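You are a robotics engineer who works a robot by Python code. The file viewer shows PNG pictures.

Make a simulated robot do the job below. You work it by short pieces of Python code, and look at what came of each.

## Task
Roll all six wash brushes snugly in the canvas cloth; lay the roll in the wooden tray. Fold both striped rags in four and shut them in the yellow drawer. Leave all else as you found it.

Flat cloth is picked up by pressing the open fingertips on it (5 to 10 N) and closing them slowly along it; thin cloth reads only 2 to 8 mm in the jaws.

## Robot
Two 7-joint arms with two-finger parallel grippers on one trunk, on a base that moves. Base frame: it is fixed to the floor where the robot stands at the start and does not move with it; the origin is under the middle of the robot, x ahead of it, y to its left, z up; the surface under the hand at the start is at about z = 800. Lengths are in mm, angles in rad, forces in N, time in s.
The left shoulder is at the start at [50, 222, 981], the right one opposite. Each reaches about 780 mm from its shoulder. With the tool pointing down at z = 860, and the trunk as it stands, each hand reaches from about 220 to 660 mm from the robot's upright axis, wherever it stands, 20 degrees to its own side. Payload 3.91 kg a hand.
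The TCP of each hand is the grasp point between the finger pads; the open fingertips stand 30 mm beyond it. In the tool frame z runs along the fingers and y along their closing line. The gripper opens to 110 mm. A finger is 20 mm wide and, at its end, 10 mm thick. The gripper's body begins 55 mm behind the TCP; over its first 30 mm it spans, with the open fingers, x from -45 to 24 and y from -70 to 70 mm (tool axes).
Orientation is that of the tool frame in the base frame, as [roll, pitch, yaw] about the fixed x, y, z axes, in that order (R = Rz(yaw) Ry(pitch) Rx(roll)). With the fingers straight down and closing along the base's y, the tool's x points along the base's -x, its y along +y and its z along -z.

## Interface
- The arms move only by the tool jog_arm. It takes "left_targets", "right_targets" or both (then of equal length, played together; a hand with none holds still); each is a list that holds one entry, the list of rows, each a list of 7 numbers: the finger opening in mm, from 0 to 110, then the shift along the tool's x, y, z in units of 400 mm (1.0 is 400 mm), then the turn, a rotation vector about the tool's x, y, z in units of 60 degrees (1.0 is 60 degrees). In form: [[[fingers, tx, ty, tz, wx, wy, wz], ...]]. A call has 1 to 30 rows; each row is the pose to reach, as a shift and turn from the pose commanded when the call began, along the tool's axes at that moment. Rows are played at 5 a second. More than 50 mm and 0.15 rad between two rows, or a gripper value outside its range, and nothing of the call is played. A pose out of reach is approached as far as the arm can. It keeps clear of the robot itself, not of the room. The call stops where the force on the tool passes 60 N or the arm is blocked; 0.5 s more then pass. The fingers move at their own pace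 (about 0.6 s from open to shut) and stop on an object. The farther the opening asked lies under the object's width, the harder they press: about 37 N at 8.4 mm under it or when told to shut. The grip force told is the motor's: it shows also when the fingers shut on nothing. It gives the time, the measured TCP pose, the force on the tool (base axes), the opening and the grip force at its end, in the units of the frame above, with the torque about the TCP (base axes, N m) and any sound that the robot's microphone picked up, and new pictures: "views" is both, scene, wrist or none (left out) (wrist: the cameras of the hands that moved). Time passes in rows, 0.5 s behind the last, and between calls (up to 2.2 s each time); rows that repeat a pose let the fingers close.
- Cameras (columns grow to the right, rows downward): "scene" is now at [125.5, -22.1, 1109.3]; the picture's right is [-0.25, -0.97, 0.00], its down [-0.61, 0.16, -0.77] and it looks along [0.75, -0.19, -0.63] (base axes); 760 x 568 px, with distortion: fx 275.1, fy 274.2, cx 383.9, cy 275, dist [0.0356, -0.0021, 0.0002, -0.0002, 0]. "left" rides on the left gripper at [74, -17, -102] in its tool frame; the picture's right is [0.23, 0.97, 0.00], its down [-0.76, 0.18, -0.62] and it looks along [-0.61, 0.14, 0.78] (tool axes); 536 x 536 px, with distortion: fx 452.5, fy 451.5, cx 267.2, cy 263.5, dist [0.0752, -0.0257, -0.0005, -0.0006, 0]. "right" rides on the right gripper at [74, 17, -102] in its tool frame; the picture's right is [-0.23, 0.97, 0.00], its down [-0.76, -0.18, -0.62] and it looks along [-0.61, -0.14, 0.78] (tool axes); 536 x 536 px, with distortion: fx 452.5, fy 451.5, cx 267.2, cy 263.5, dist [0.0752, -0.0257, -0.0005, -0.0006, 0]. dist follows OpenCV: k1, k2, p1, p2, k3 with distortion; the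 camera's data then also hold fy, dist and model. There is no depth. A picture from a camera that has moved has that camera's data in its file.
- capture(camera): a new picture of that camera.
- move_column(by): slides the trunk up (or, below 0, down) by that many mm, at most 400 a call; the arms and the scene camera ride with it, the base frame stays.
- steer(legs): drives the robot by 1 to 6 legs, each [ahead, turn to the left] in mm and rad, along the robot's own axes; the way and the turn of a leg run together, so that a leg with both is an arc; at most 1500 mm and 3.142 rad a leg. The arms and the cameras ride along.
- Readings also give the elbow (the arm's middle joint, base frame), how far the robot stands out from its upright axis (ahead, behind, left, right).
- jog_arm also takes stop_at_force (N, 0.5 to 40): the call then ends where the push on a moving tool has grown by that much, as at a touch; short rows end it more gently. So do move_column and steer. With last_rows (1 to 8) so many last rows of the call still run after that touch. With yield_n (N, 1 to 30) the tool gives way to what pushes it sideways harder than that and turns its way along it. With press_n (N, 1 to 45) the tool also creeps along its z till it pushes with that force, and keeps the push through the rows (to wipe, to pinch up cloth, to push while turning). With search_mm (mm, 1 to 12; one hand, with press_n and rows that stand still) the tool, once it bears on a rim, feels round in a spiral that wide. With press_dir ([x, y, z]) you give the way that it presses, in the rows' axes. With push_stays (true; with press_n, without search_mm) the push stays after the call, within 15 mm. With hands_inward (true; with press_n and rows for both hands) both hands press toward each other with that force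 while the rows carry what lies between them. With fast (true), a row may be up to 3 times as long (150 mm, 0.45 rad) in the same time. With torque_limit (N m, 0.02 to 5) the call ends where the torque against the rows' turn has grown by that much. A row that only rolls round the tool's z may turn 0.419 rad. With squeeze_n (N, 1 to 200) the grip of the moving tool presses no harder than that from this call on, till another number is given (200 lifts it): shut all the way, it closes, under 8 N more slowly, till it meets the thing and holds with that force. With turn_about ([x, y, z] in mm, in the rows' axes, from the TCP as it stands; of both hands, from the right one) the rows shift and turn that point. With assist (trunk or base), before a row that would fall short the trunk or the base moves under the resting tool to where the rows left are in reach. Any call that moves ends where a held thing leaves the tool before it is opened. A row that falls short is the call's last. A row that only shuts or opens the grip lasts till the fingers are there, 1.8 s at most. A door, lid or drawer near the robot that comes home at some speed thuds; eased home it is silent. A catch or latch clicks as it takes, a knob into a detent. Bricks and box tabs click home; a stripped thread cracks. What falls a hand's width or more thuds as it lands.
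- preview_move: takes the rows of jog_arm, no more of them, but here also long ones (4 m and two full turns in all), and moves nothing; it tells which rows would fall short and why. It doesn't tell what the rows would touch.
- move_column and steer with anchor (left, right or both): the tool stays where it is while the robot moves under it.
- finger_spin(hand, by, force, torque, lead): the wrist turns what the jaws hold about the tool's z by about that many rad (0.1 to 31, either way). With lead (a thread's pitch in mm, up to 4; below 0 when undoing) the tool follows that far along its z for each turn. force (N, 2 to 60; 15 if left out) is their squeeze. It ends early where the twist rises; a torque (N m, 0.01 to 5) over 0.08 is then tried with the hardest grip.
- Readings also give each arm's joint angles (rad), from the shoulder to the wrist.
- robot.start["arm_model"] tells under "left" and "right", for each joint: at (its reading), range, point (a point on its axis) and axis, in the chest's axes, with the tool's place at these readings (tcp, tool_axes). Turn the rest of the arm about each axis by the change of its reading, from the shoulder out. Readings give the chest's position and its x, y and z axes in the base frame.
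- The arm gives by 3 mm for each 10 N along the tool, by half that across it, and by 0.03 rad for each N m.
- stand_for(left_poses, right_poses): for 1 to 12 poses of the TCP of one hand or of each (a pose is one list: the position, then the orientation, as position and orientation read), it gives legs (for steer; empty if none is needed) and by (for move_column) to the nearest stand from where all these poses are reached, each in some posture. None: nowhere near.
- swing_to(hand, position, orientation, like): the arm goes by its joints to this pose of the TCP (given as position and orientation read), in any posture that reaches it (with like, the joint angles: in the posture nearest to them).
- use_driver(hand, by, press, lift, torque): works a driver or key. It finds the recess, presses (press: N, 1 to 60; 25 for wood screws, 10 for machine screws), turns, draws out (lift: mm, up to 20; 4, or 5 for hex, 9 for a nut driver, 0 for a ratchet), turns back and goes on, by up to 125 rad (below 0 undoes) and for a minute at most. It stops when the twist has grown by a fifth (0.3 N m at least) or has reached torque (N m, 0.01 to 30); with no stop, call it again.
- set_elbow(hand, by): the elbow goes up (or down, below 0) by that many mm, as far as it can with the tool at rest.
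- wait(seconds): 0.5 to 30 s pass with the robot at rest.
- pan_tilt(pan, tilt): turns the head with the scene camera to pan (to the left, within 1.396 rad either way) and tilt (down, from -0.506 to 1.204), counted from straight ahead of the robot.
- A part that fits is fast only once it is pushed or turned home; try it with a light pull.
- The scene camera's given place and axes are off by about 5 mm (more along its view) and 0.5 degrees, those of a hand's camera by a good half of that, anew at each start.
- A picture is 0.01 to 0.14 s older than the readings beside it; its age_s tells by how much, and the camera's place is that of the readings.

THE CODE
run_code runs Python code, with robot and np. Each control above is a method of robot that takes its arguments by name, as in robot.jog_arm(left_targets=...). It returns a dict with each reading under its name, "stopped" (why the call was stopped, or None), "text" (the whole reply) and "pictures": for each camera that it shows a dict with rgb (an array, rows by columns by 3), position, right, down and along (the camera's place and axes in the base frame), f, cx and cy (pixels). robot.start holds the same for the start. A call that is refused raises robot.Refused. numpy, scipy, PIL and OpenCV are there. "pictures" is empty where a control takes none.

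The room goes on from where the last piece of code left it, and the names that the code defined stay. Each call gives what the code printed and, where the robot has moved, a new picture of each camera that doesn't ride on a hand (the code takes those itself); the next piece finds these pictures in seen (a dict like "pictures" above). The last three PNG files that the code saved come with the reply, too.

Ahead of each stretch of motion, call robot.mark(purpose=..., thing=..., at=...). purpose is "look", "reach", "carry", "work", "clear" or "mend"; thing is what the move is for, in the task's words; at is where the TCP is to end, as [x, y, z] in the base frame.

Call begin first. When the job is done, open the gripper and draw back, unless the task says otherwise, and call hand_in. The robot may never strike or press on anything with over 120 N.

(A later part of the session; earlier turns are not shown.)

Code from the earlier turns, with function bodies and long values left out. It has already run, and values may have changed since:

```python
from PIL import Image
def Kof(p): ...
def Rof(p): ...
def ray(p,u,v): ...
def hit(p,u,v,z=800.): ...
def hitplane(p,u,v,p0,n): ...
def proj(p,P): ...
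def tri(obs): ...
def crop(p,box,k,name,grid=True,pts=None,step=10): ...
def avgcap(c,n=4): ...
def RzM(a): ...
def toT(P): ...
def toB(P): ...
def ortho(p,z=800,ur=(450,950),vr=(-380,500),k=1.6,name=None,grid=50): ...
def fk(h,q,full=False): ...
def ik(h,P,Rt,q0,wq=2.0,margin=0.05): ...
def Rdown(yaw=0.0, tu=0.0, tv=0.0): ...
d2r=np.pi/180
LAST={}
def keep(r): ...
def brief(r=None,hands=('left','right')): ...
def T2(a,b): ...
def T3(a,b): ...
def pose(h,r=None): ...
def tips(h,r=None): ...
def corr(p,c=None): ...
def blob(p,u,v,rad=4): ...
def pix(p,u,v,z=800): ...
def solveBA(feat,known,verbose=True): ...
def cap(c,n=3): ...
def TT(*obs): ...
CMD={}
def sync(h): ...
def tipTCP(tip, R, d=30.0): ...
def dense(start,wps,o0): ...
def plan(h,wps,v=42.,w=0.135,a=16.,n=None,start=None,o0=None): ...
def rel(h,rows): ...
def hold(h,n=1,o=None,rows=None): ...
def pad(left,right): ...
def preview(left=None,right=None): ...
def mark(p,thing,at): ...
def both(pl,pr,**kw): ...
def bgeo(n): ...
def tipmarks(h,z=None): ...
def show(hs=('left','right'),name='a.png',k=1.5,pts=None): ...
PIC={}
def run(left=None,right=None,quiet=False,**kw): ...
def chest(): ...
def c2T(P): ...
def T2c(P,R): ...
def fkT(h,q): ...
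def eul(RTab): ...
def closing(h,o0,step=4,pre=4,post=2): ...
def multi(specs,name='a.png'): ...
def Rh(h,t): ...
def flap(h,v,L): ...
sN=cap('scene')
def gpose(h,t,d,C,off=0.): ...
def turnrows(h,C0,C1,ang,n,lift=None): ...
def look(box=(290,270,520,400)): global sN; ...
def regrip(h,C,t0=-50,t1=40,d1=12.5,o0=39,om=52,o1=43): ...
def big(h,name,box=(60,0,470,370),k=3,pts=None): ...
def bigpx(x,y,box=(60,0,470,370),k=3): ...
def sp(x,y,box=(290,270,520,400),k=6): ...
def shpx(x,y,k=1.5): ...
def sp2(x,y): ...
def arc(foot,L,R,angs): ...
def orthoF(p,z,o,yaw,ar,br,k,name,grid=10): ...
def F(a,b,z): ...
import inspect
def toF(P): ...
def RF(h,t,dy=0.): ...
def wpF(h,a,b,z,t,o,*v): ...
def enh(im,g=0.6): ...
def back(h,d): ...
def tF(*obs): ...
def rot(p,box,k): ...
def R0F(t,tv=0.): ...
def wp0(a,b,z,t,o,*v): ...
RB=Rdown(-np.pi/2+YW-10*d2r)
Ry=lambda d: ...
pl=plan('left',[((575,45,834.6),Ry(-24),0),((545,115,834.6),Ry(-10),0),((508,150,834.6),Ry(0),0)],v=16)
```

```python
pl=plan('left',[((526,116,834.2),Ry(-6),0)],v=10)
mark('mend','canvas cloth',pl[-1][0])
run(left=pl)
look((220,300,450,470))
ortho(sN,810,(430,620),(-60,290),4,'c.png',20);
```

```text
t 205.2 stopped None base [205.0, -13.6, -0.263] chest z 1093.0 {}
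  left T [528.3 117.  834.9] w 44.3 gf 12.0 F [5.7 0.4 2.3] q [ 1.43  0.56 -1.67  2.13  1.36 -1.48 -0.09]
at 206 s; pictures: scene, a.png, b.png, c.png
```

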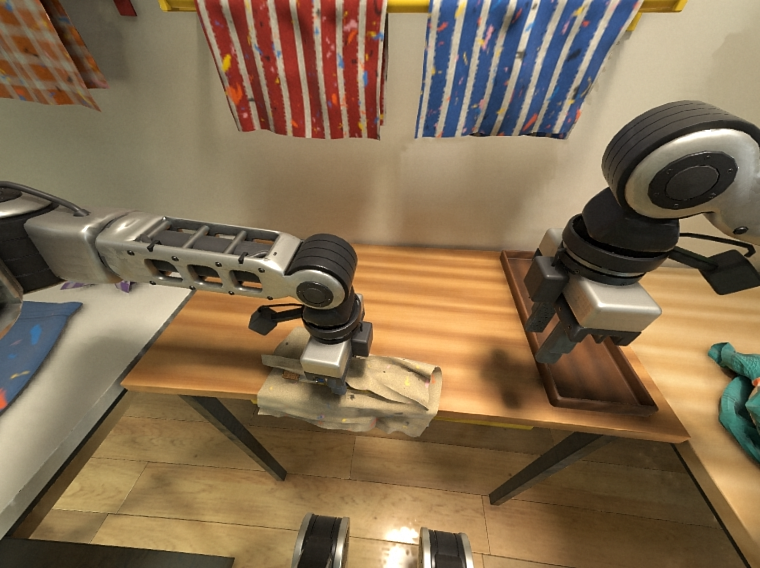

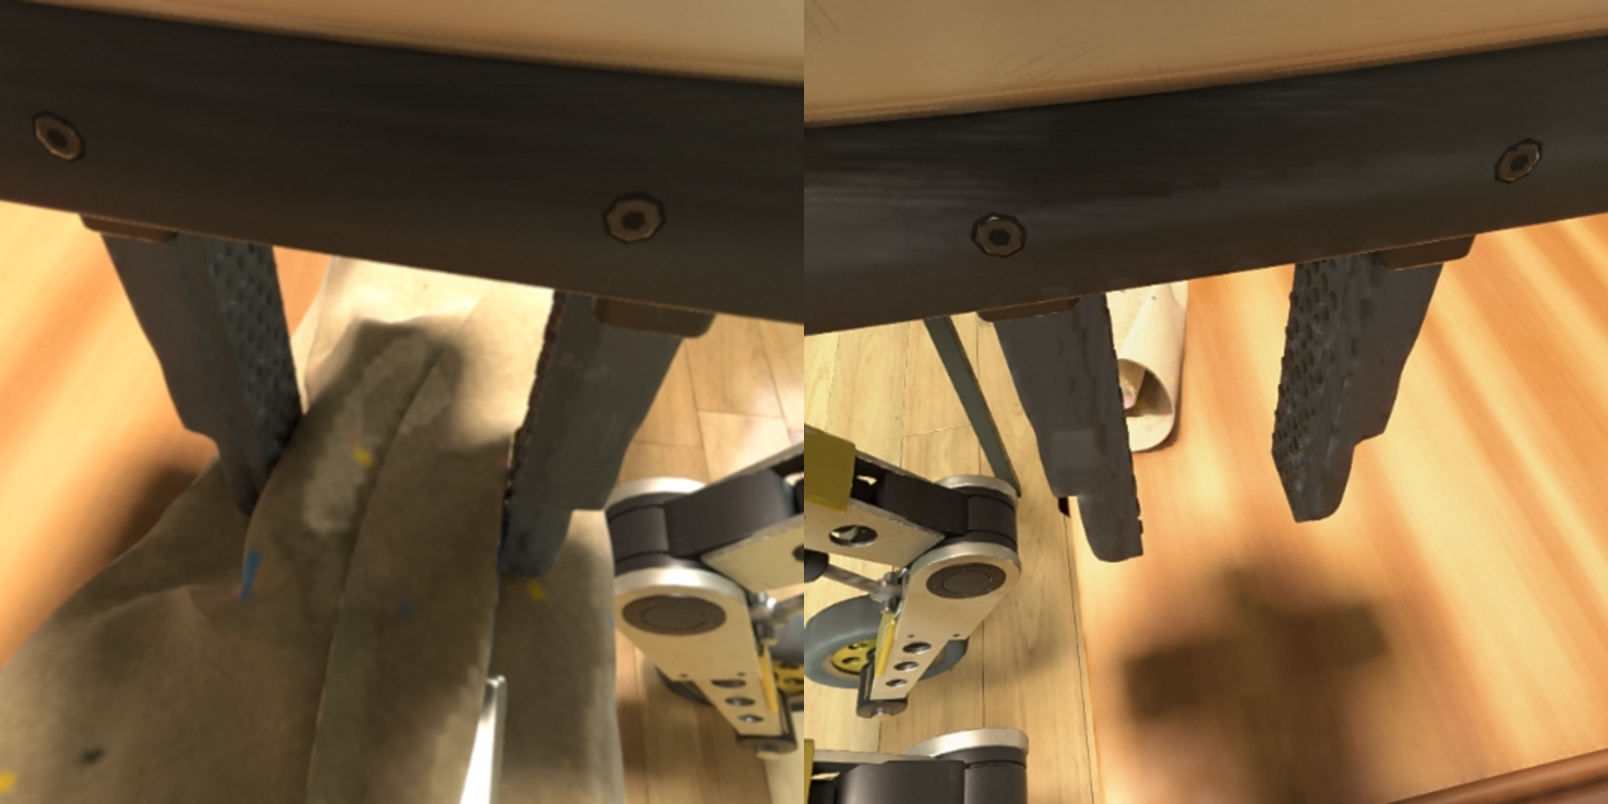

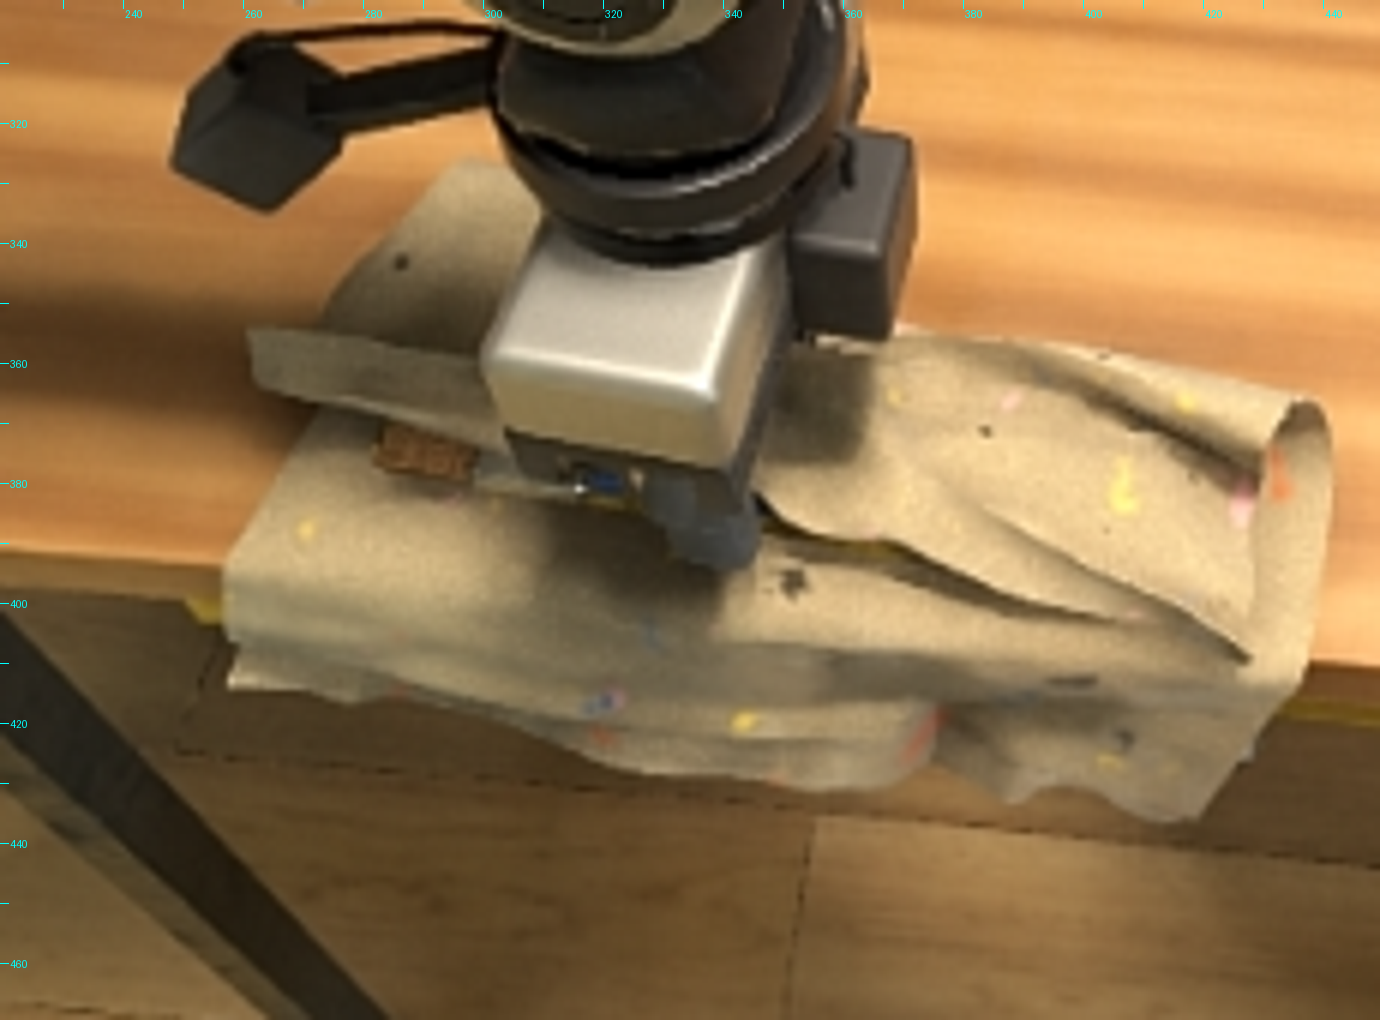

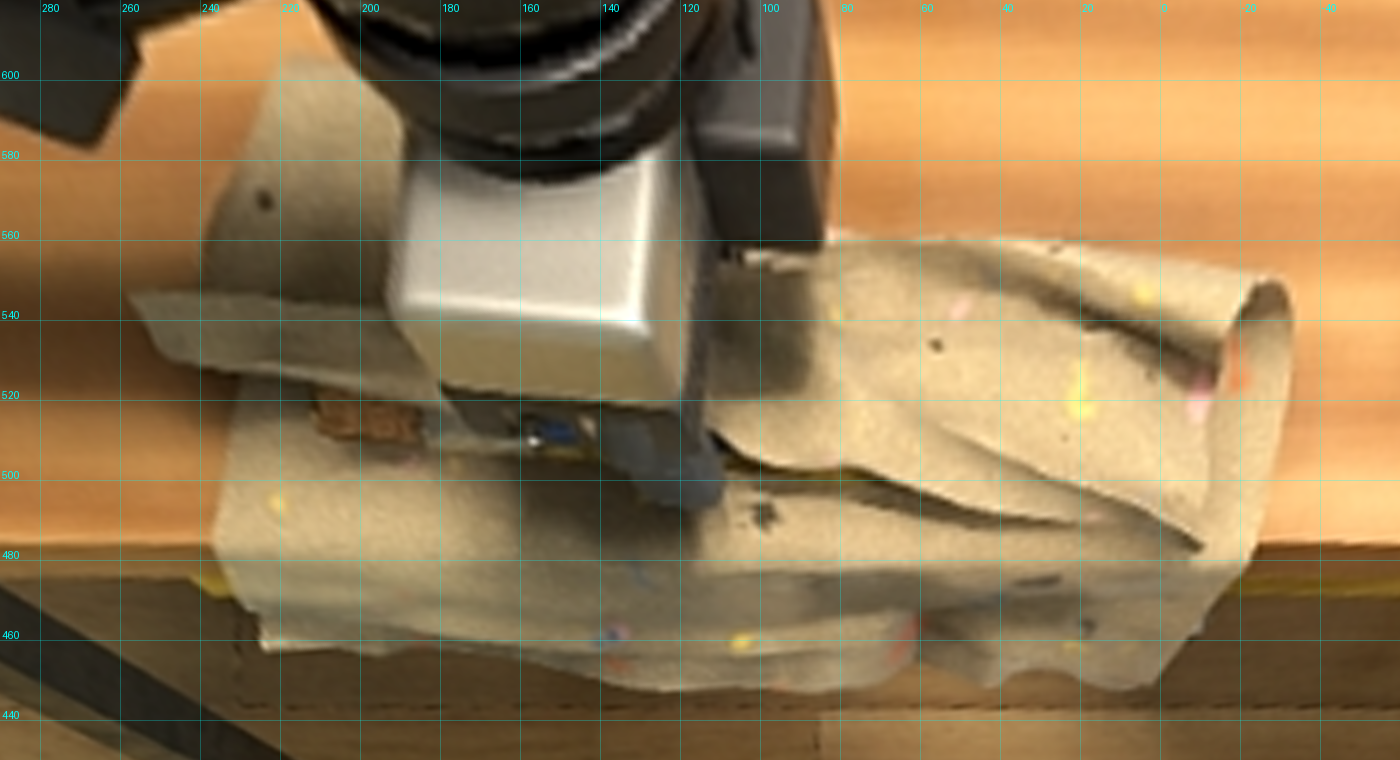

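```python
pl=plan('left',[((665,92,834.2),Ry(-7),0)],v=18)
pr=plan('right',[((520,-90,930),Rdown(40*d2r),90),((512,-20,900),Rdown(-7*d2r),90)])
pr=hold('right',2)+pr
preview(left=pl,right=pr)
mark('mend','canvas cloth',pl[-1][0])
run(left=pl,right=pr)
print(LAST['left_wrist_torque'])
look((260,260,490,430))
ortho(sN,803,(450,760),(-80,270),4,'c.png',20);
```

```text
18 rows: every row is in reach
t 209.9 stopped None base [205.0, -13.5, -0.263] chest z 1090.5 {}
  left T [665.9  93.1 835.3] w 44.3 gf 10.6 F [ 5.  -0.1  2.9] q [ 1.46  0.36 -1.63  1.52  1.46 -1.46 -0.52]
  right T [512.8 -19.9 900.6] w 89.6 gf 0.0 F [-0.9 -1.7  0.4] q [ 1.47  0.5  -1.47  2.16  1.53 -1.66  1.77]
[-0.05, -0.11, -0.05]
at 210 s; pictures: scene, a.png, b.png, c.png
```

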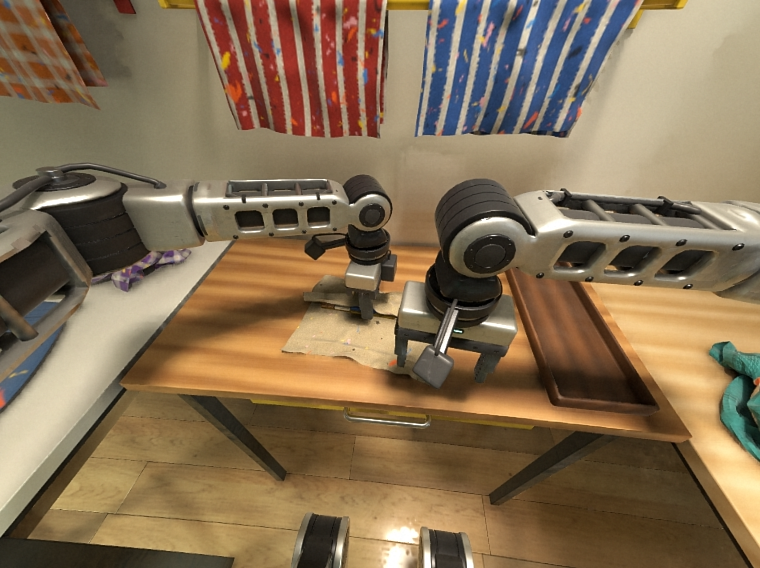

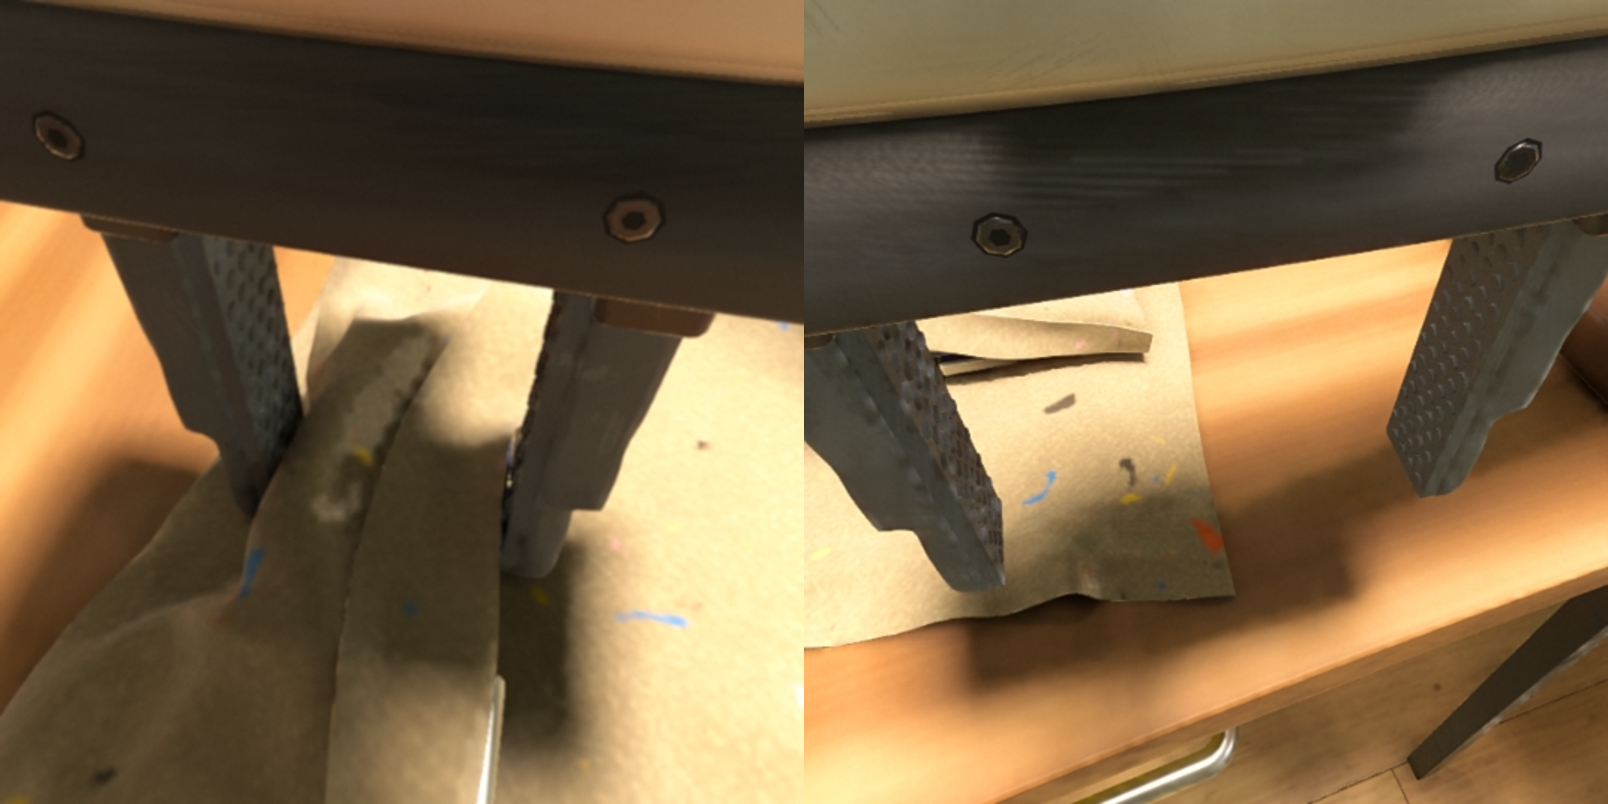

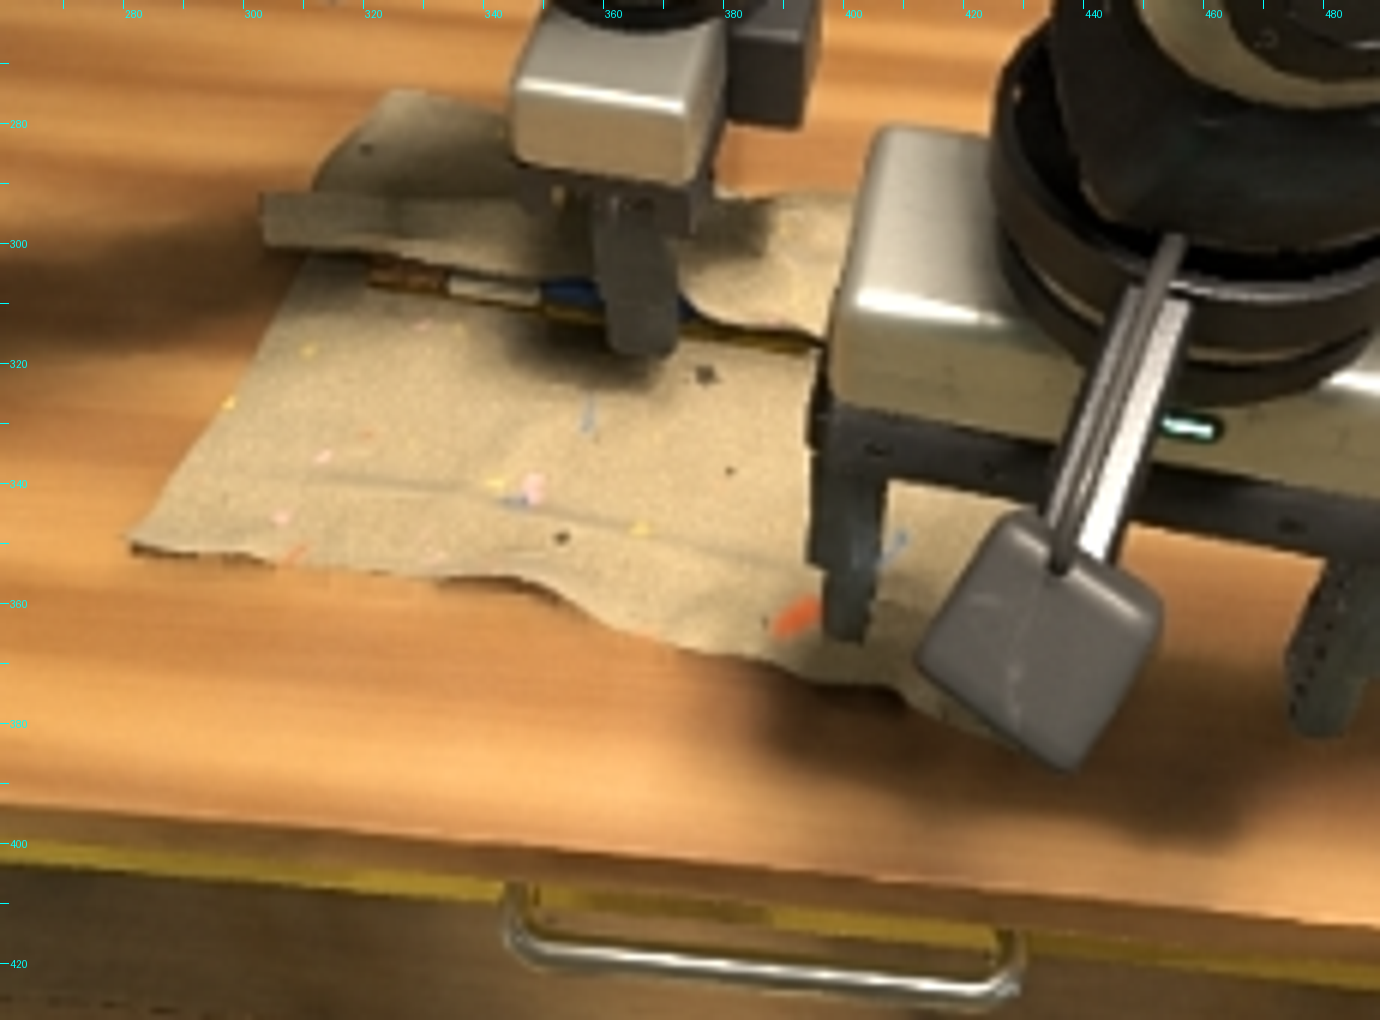

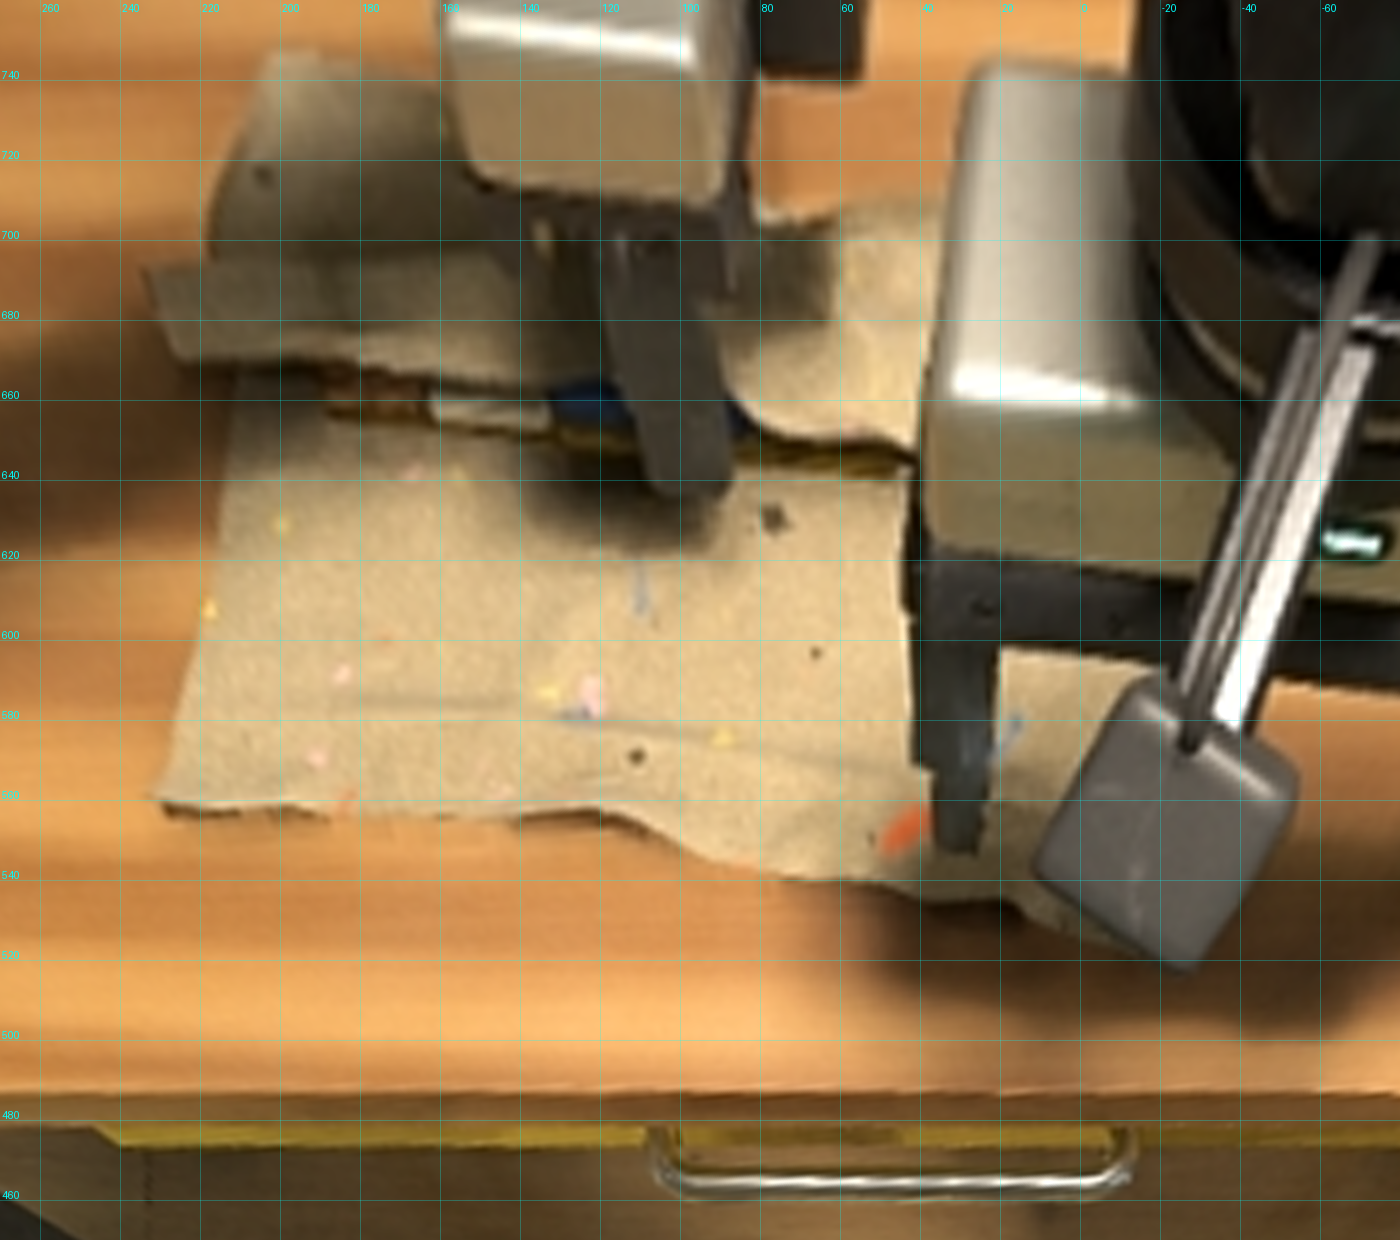

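```python
Rp=RzM(-7*d2r)@Rdown(0,25*d2r)
pr=plan('right',[(tipTCP((556,70,840),Rp),Rp,90),(tipTCP((574,93,815),Rp),Rp,90,15),(tipTCP((575,93,807.5),Rp),Rp,90,6)])
preview(right=pr)
mark('mend','canvas cloth',pr[-1][0])
run(right=pr)
r=run(right=hold('right',4),press_n=5,push_stays=True)
look((260,260,490,430))
```

```text
10 rows: every row is in reach
t 212.9 stopped None base [205.1, -13.5, -0.263] chest z 1087.9 {}
  right T [562.5  95.5 835.4] w 89.6 gf 0.0 F [-0.2  0.1  0.9] q [ 1.45  0.04 -1.74  1.87  1.01 -1.61  1.99]
  resync right 2.9 0.005
t 214.1 stopped None base [205.1, -13.5, -0.263] chest z 1087.9 {}
  right T [563.8  95.3 832.2] w 89.6 gf 0.0 F [-1.2 -0.2  1.2] q [ 1.45  0.04 -1.75  1.87  1.   -1.61  1.99]
at 215 s; pictures: scene, a.png, b.png
```

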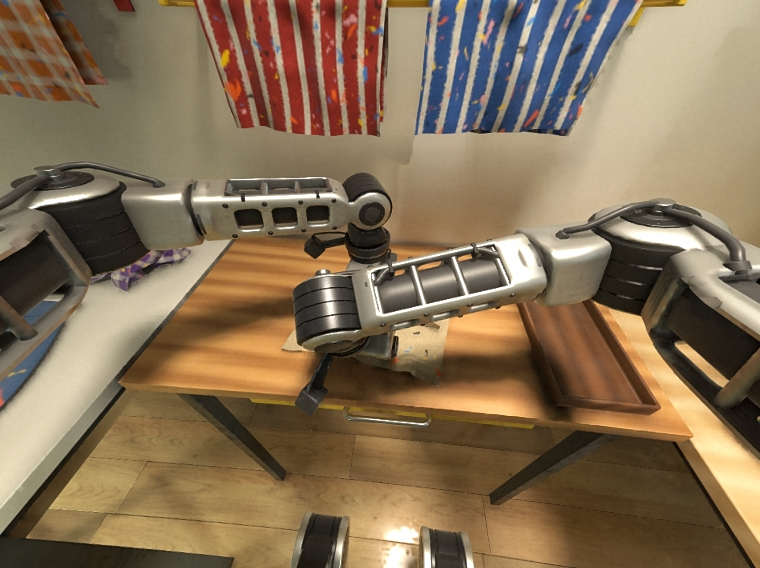

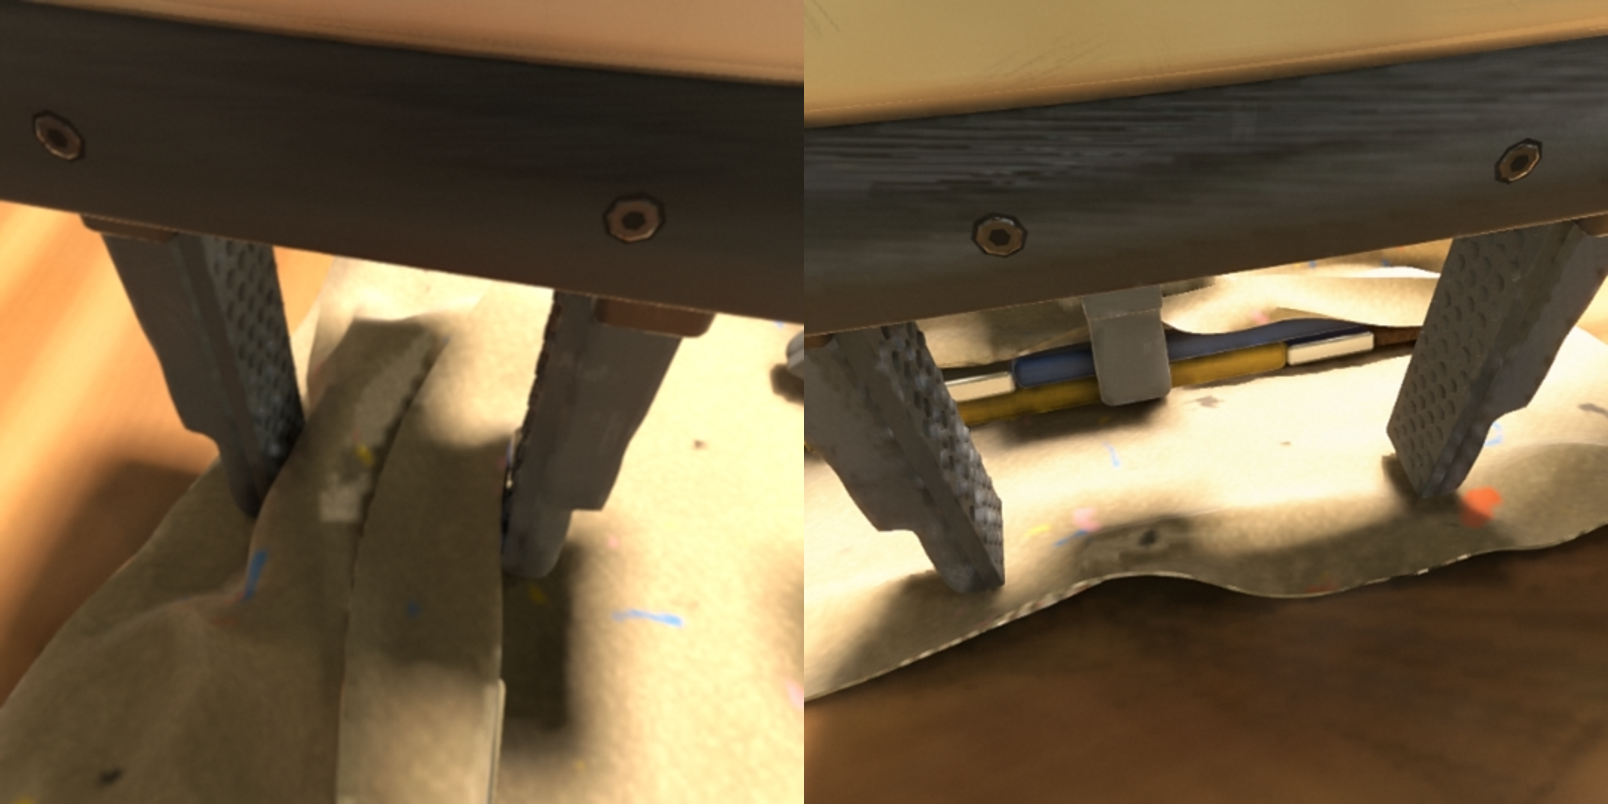

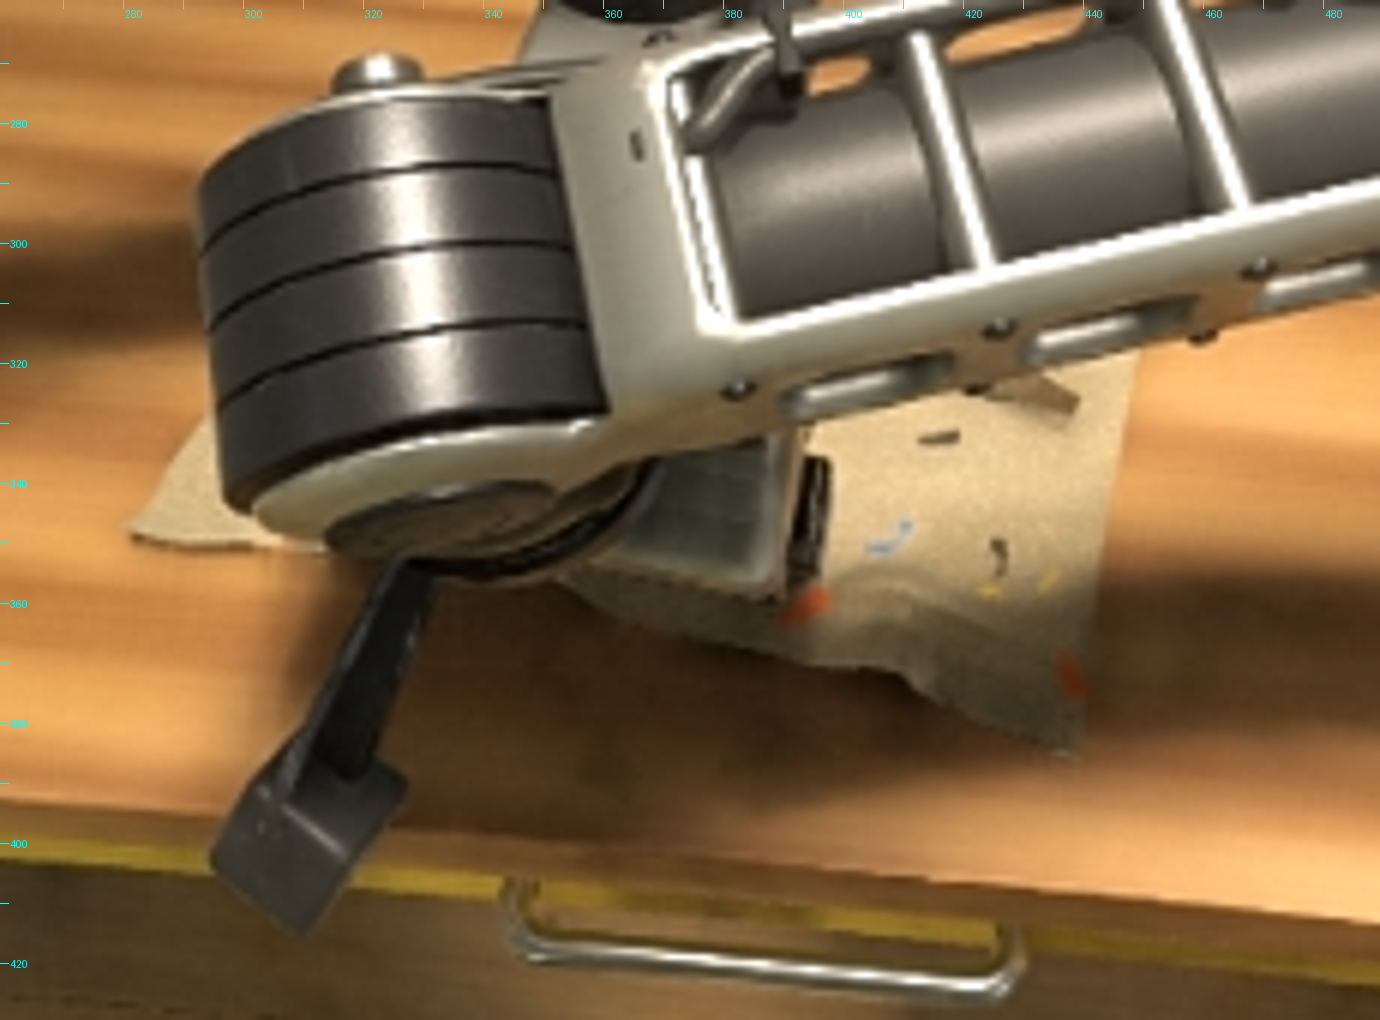

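```python
A7=np.array([np.cos(-7*d2r),np.sin(-7*d2r),0]); B7=np.array([-A7[1],A7[0],0])
P0=CMD['left'][0].copy()
pl=plan('left',[(P0+A7*15-B7*11,Ry(-7),0),(P0+A7*43-B7*20,Ry(-7),0)],v=7)
mark('mend','canvas cloth',pl[-1][0])
r=run(left=pl); brief()
look((260,240,490,410))
```

```text
t 217.1 stopped None base [205.0, -13.5, -0.263] chest z 1087.9 {}
  left T [706.7  68.8 835.5] w 44.0 gf 11.0 F [ 3.8 -0.3  1.9] q [ 1.46  0.22 -1.6   1.24  1.48 -1.48 -0.65]
t 217.1 stopped None base [205.0, -13.5, -0.263] chest z 1087.9 {}
  left T [706.7  68.8 835.5] w 44.0 gf 11.0 F [ 3.8 -0.3  1.9] q [ 1.46  0.22 -1.6   1.24  1.48 -1.48 -0.65]
  right T [564.6  95.  832. ] w 89.6 gf 0.0 F [-1.1 -0.5  5.8] q [ 1.45  0.04 -1.75  1.86  1.   -1.61  1.99]
at 217 s; pictures: scene, a.png, b.png
```

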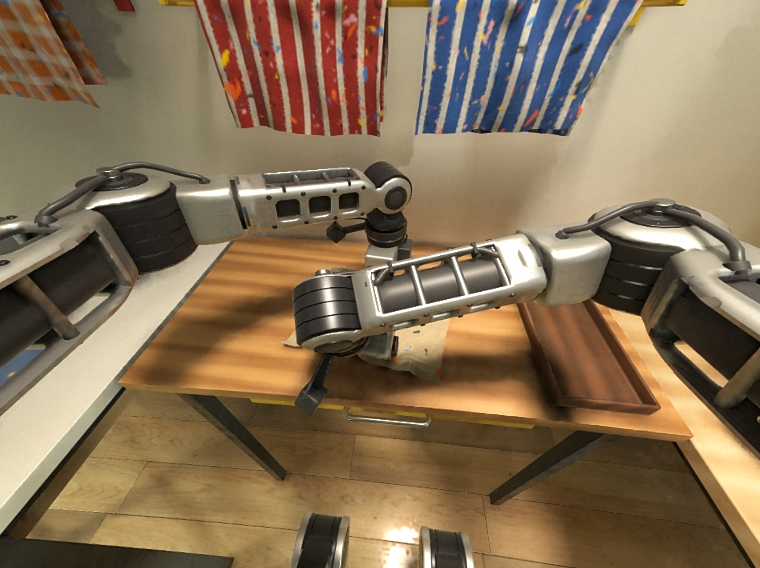

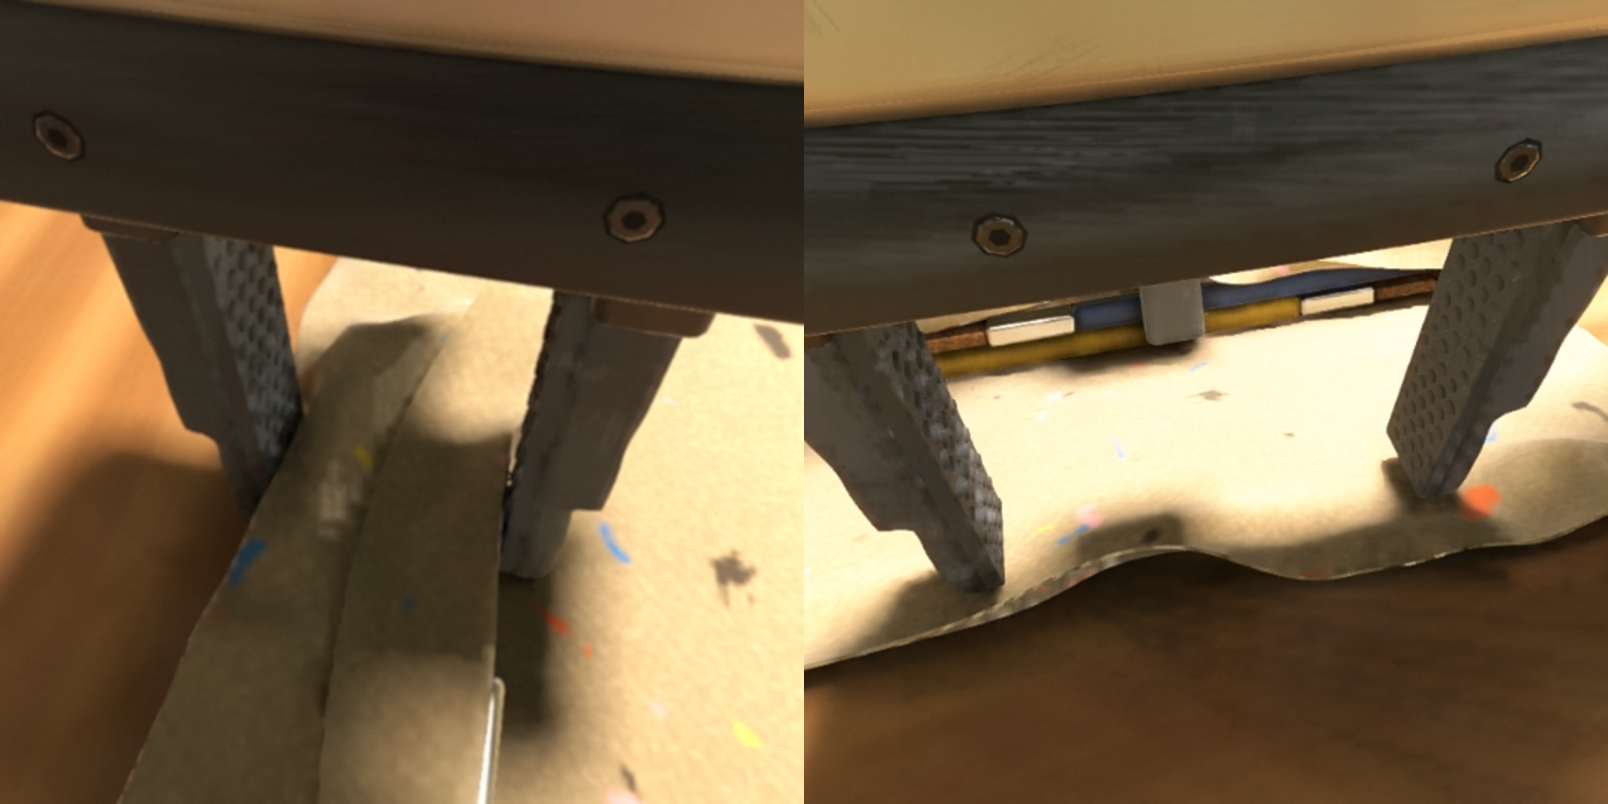

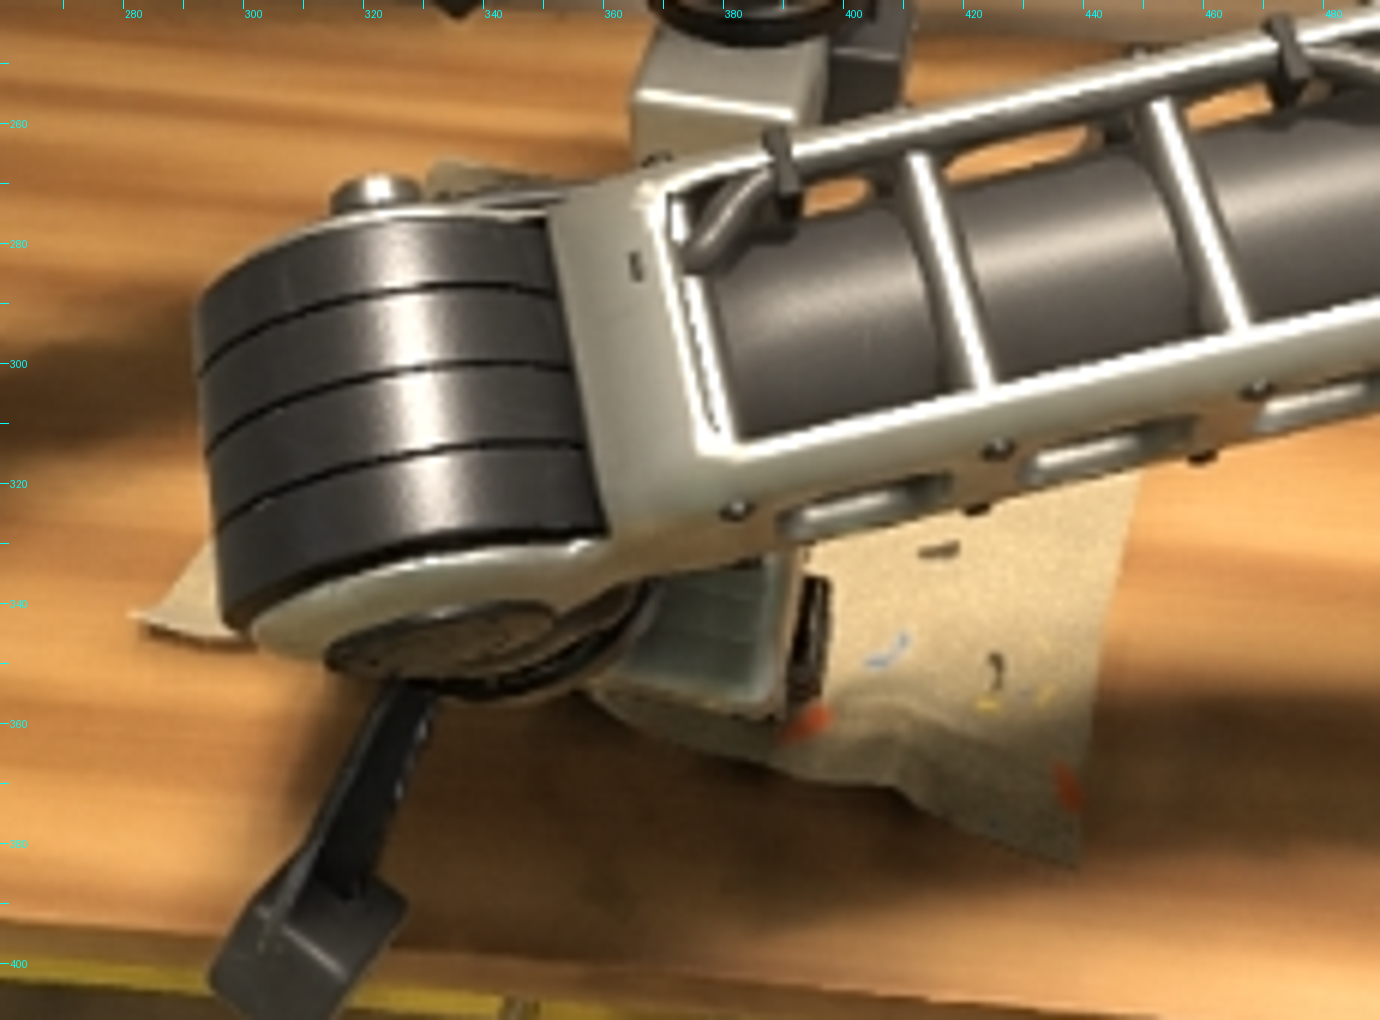

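```python
mark('clear','canvas cloth',CMD['left'][0])
run(left=hold('left',1,60),quiet=True)
sync('right')
PL=CMD['left'][0].copy(); PR=CMD['right'][0].copy()
Rr7=Rdown(np.pi/2-7*d2r)
pl=plan('left',[(PL+[0,0,30],Ry(-7),60,25),((660,150,885),Ry(-7),32),((578,184,866),Ry(-7),32)])
pr=plan('right',[(PR+[-6,-4,22],Rp,90,20),((552,30,880),RzM(25*d2r)@Rdown(0,12*d2r),32),((556,2,866),Rr7,32)])
pl=hold('left',1)+pl
preview(left=pl,right=pr)
mark('reach','canvas cloth',(578,184,866))
run(left=pl,right=pr,squeeze_n=20)
look((260,240,490,410))
OC=(640,82); YW=-7*d2r
b=orthoF(PIC['right'],802,OC,YW,(-140,40),(-160,-20),5,None,grid=10)
a=orthoF(PIC['left'],802,OC,YW,(-140,40),(20,160),5,None,grid=10)
Image.fromarray(np.hstack([a,b])).save('c.png')
```

```text
16 rows: every row is in reach
t 221.6 stopped None base [205.0, -13.5, -0.263] chest z 1089.3 {}
  left T [577.8 184.2 866.6] w 32.5 gf 0.1 F [ 1.9 -1.4  0.7] q [ 1.49  0.77 -1.59  2.05  1.48 -1.53 -0.4 ]
  right T [556.    1.7 863.7] w 31.6 gf 0.0 F [-1.3  0.1  0.3] q [ 1.54  0.42 -1.66  1.96  1.51 -1.48  0.09]
at 222 s; pictures: scene, a.png, b.png, c.png
```

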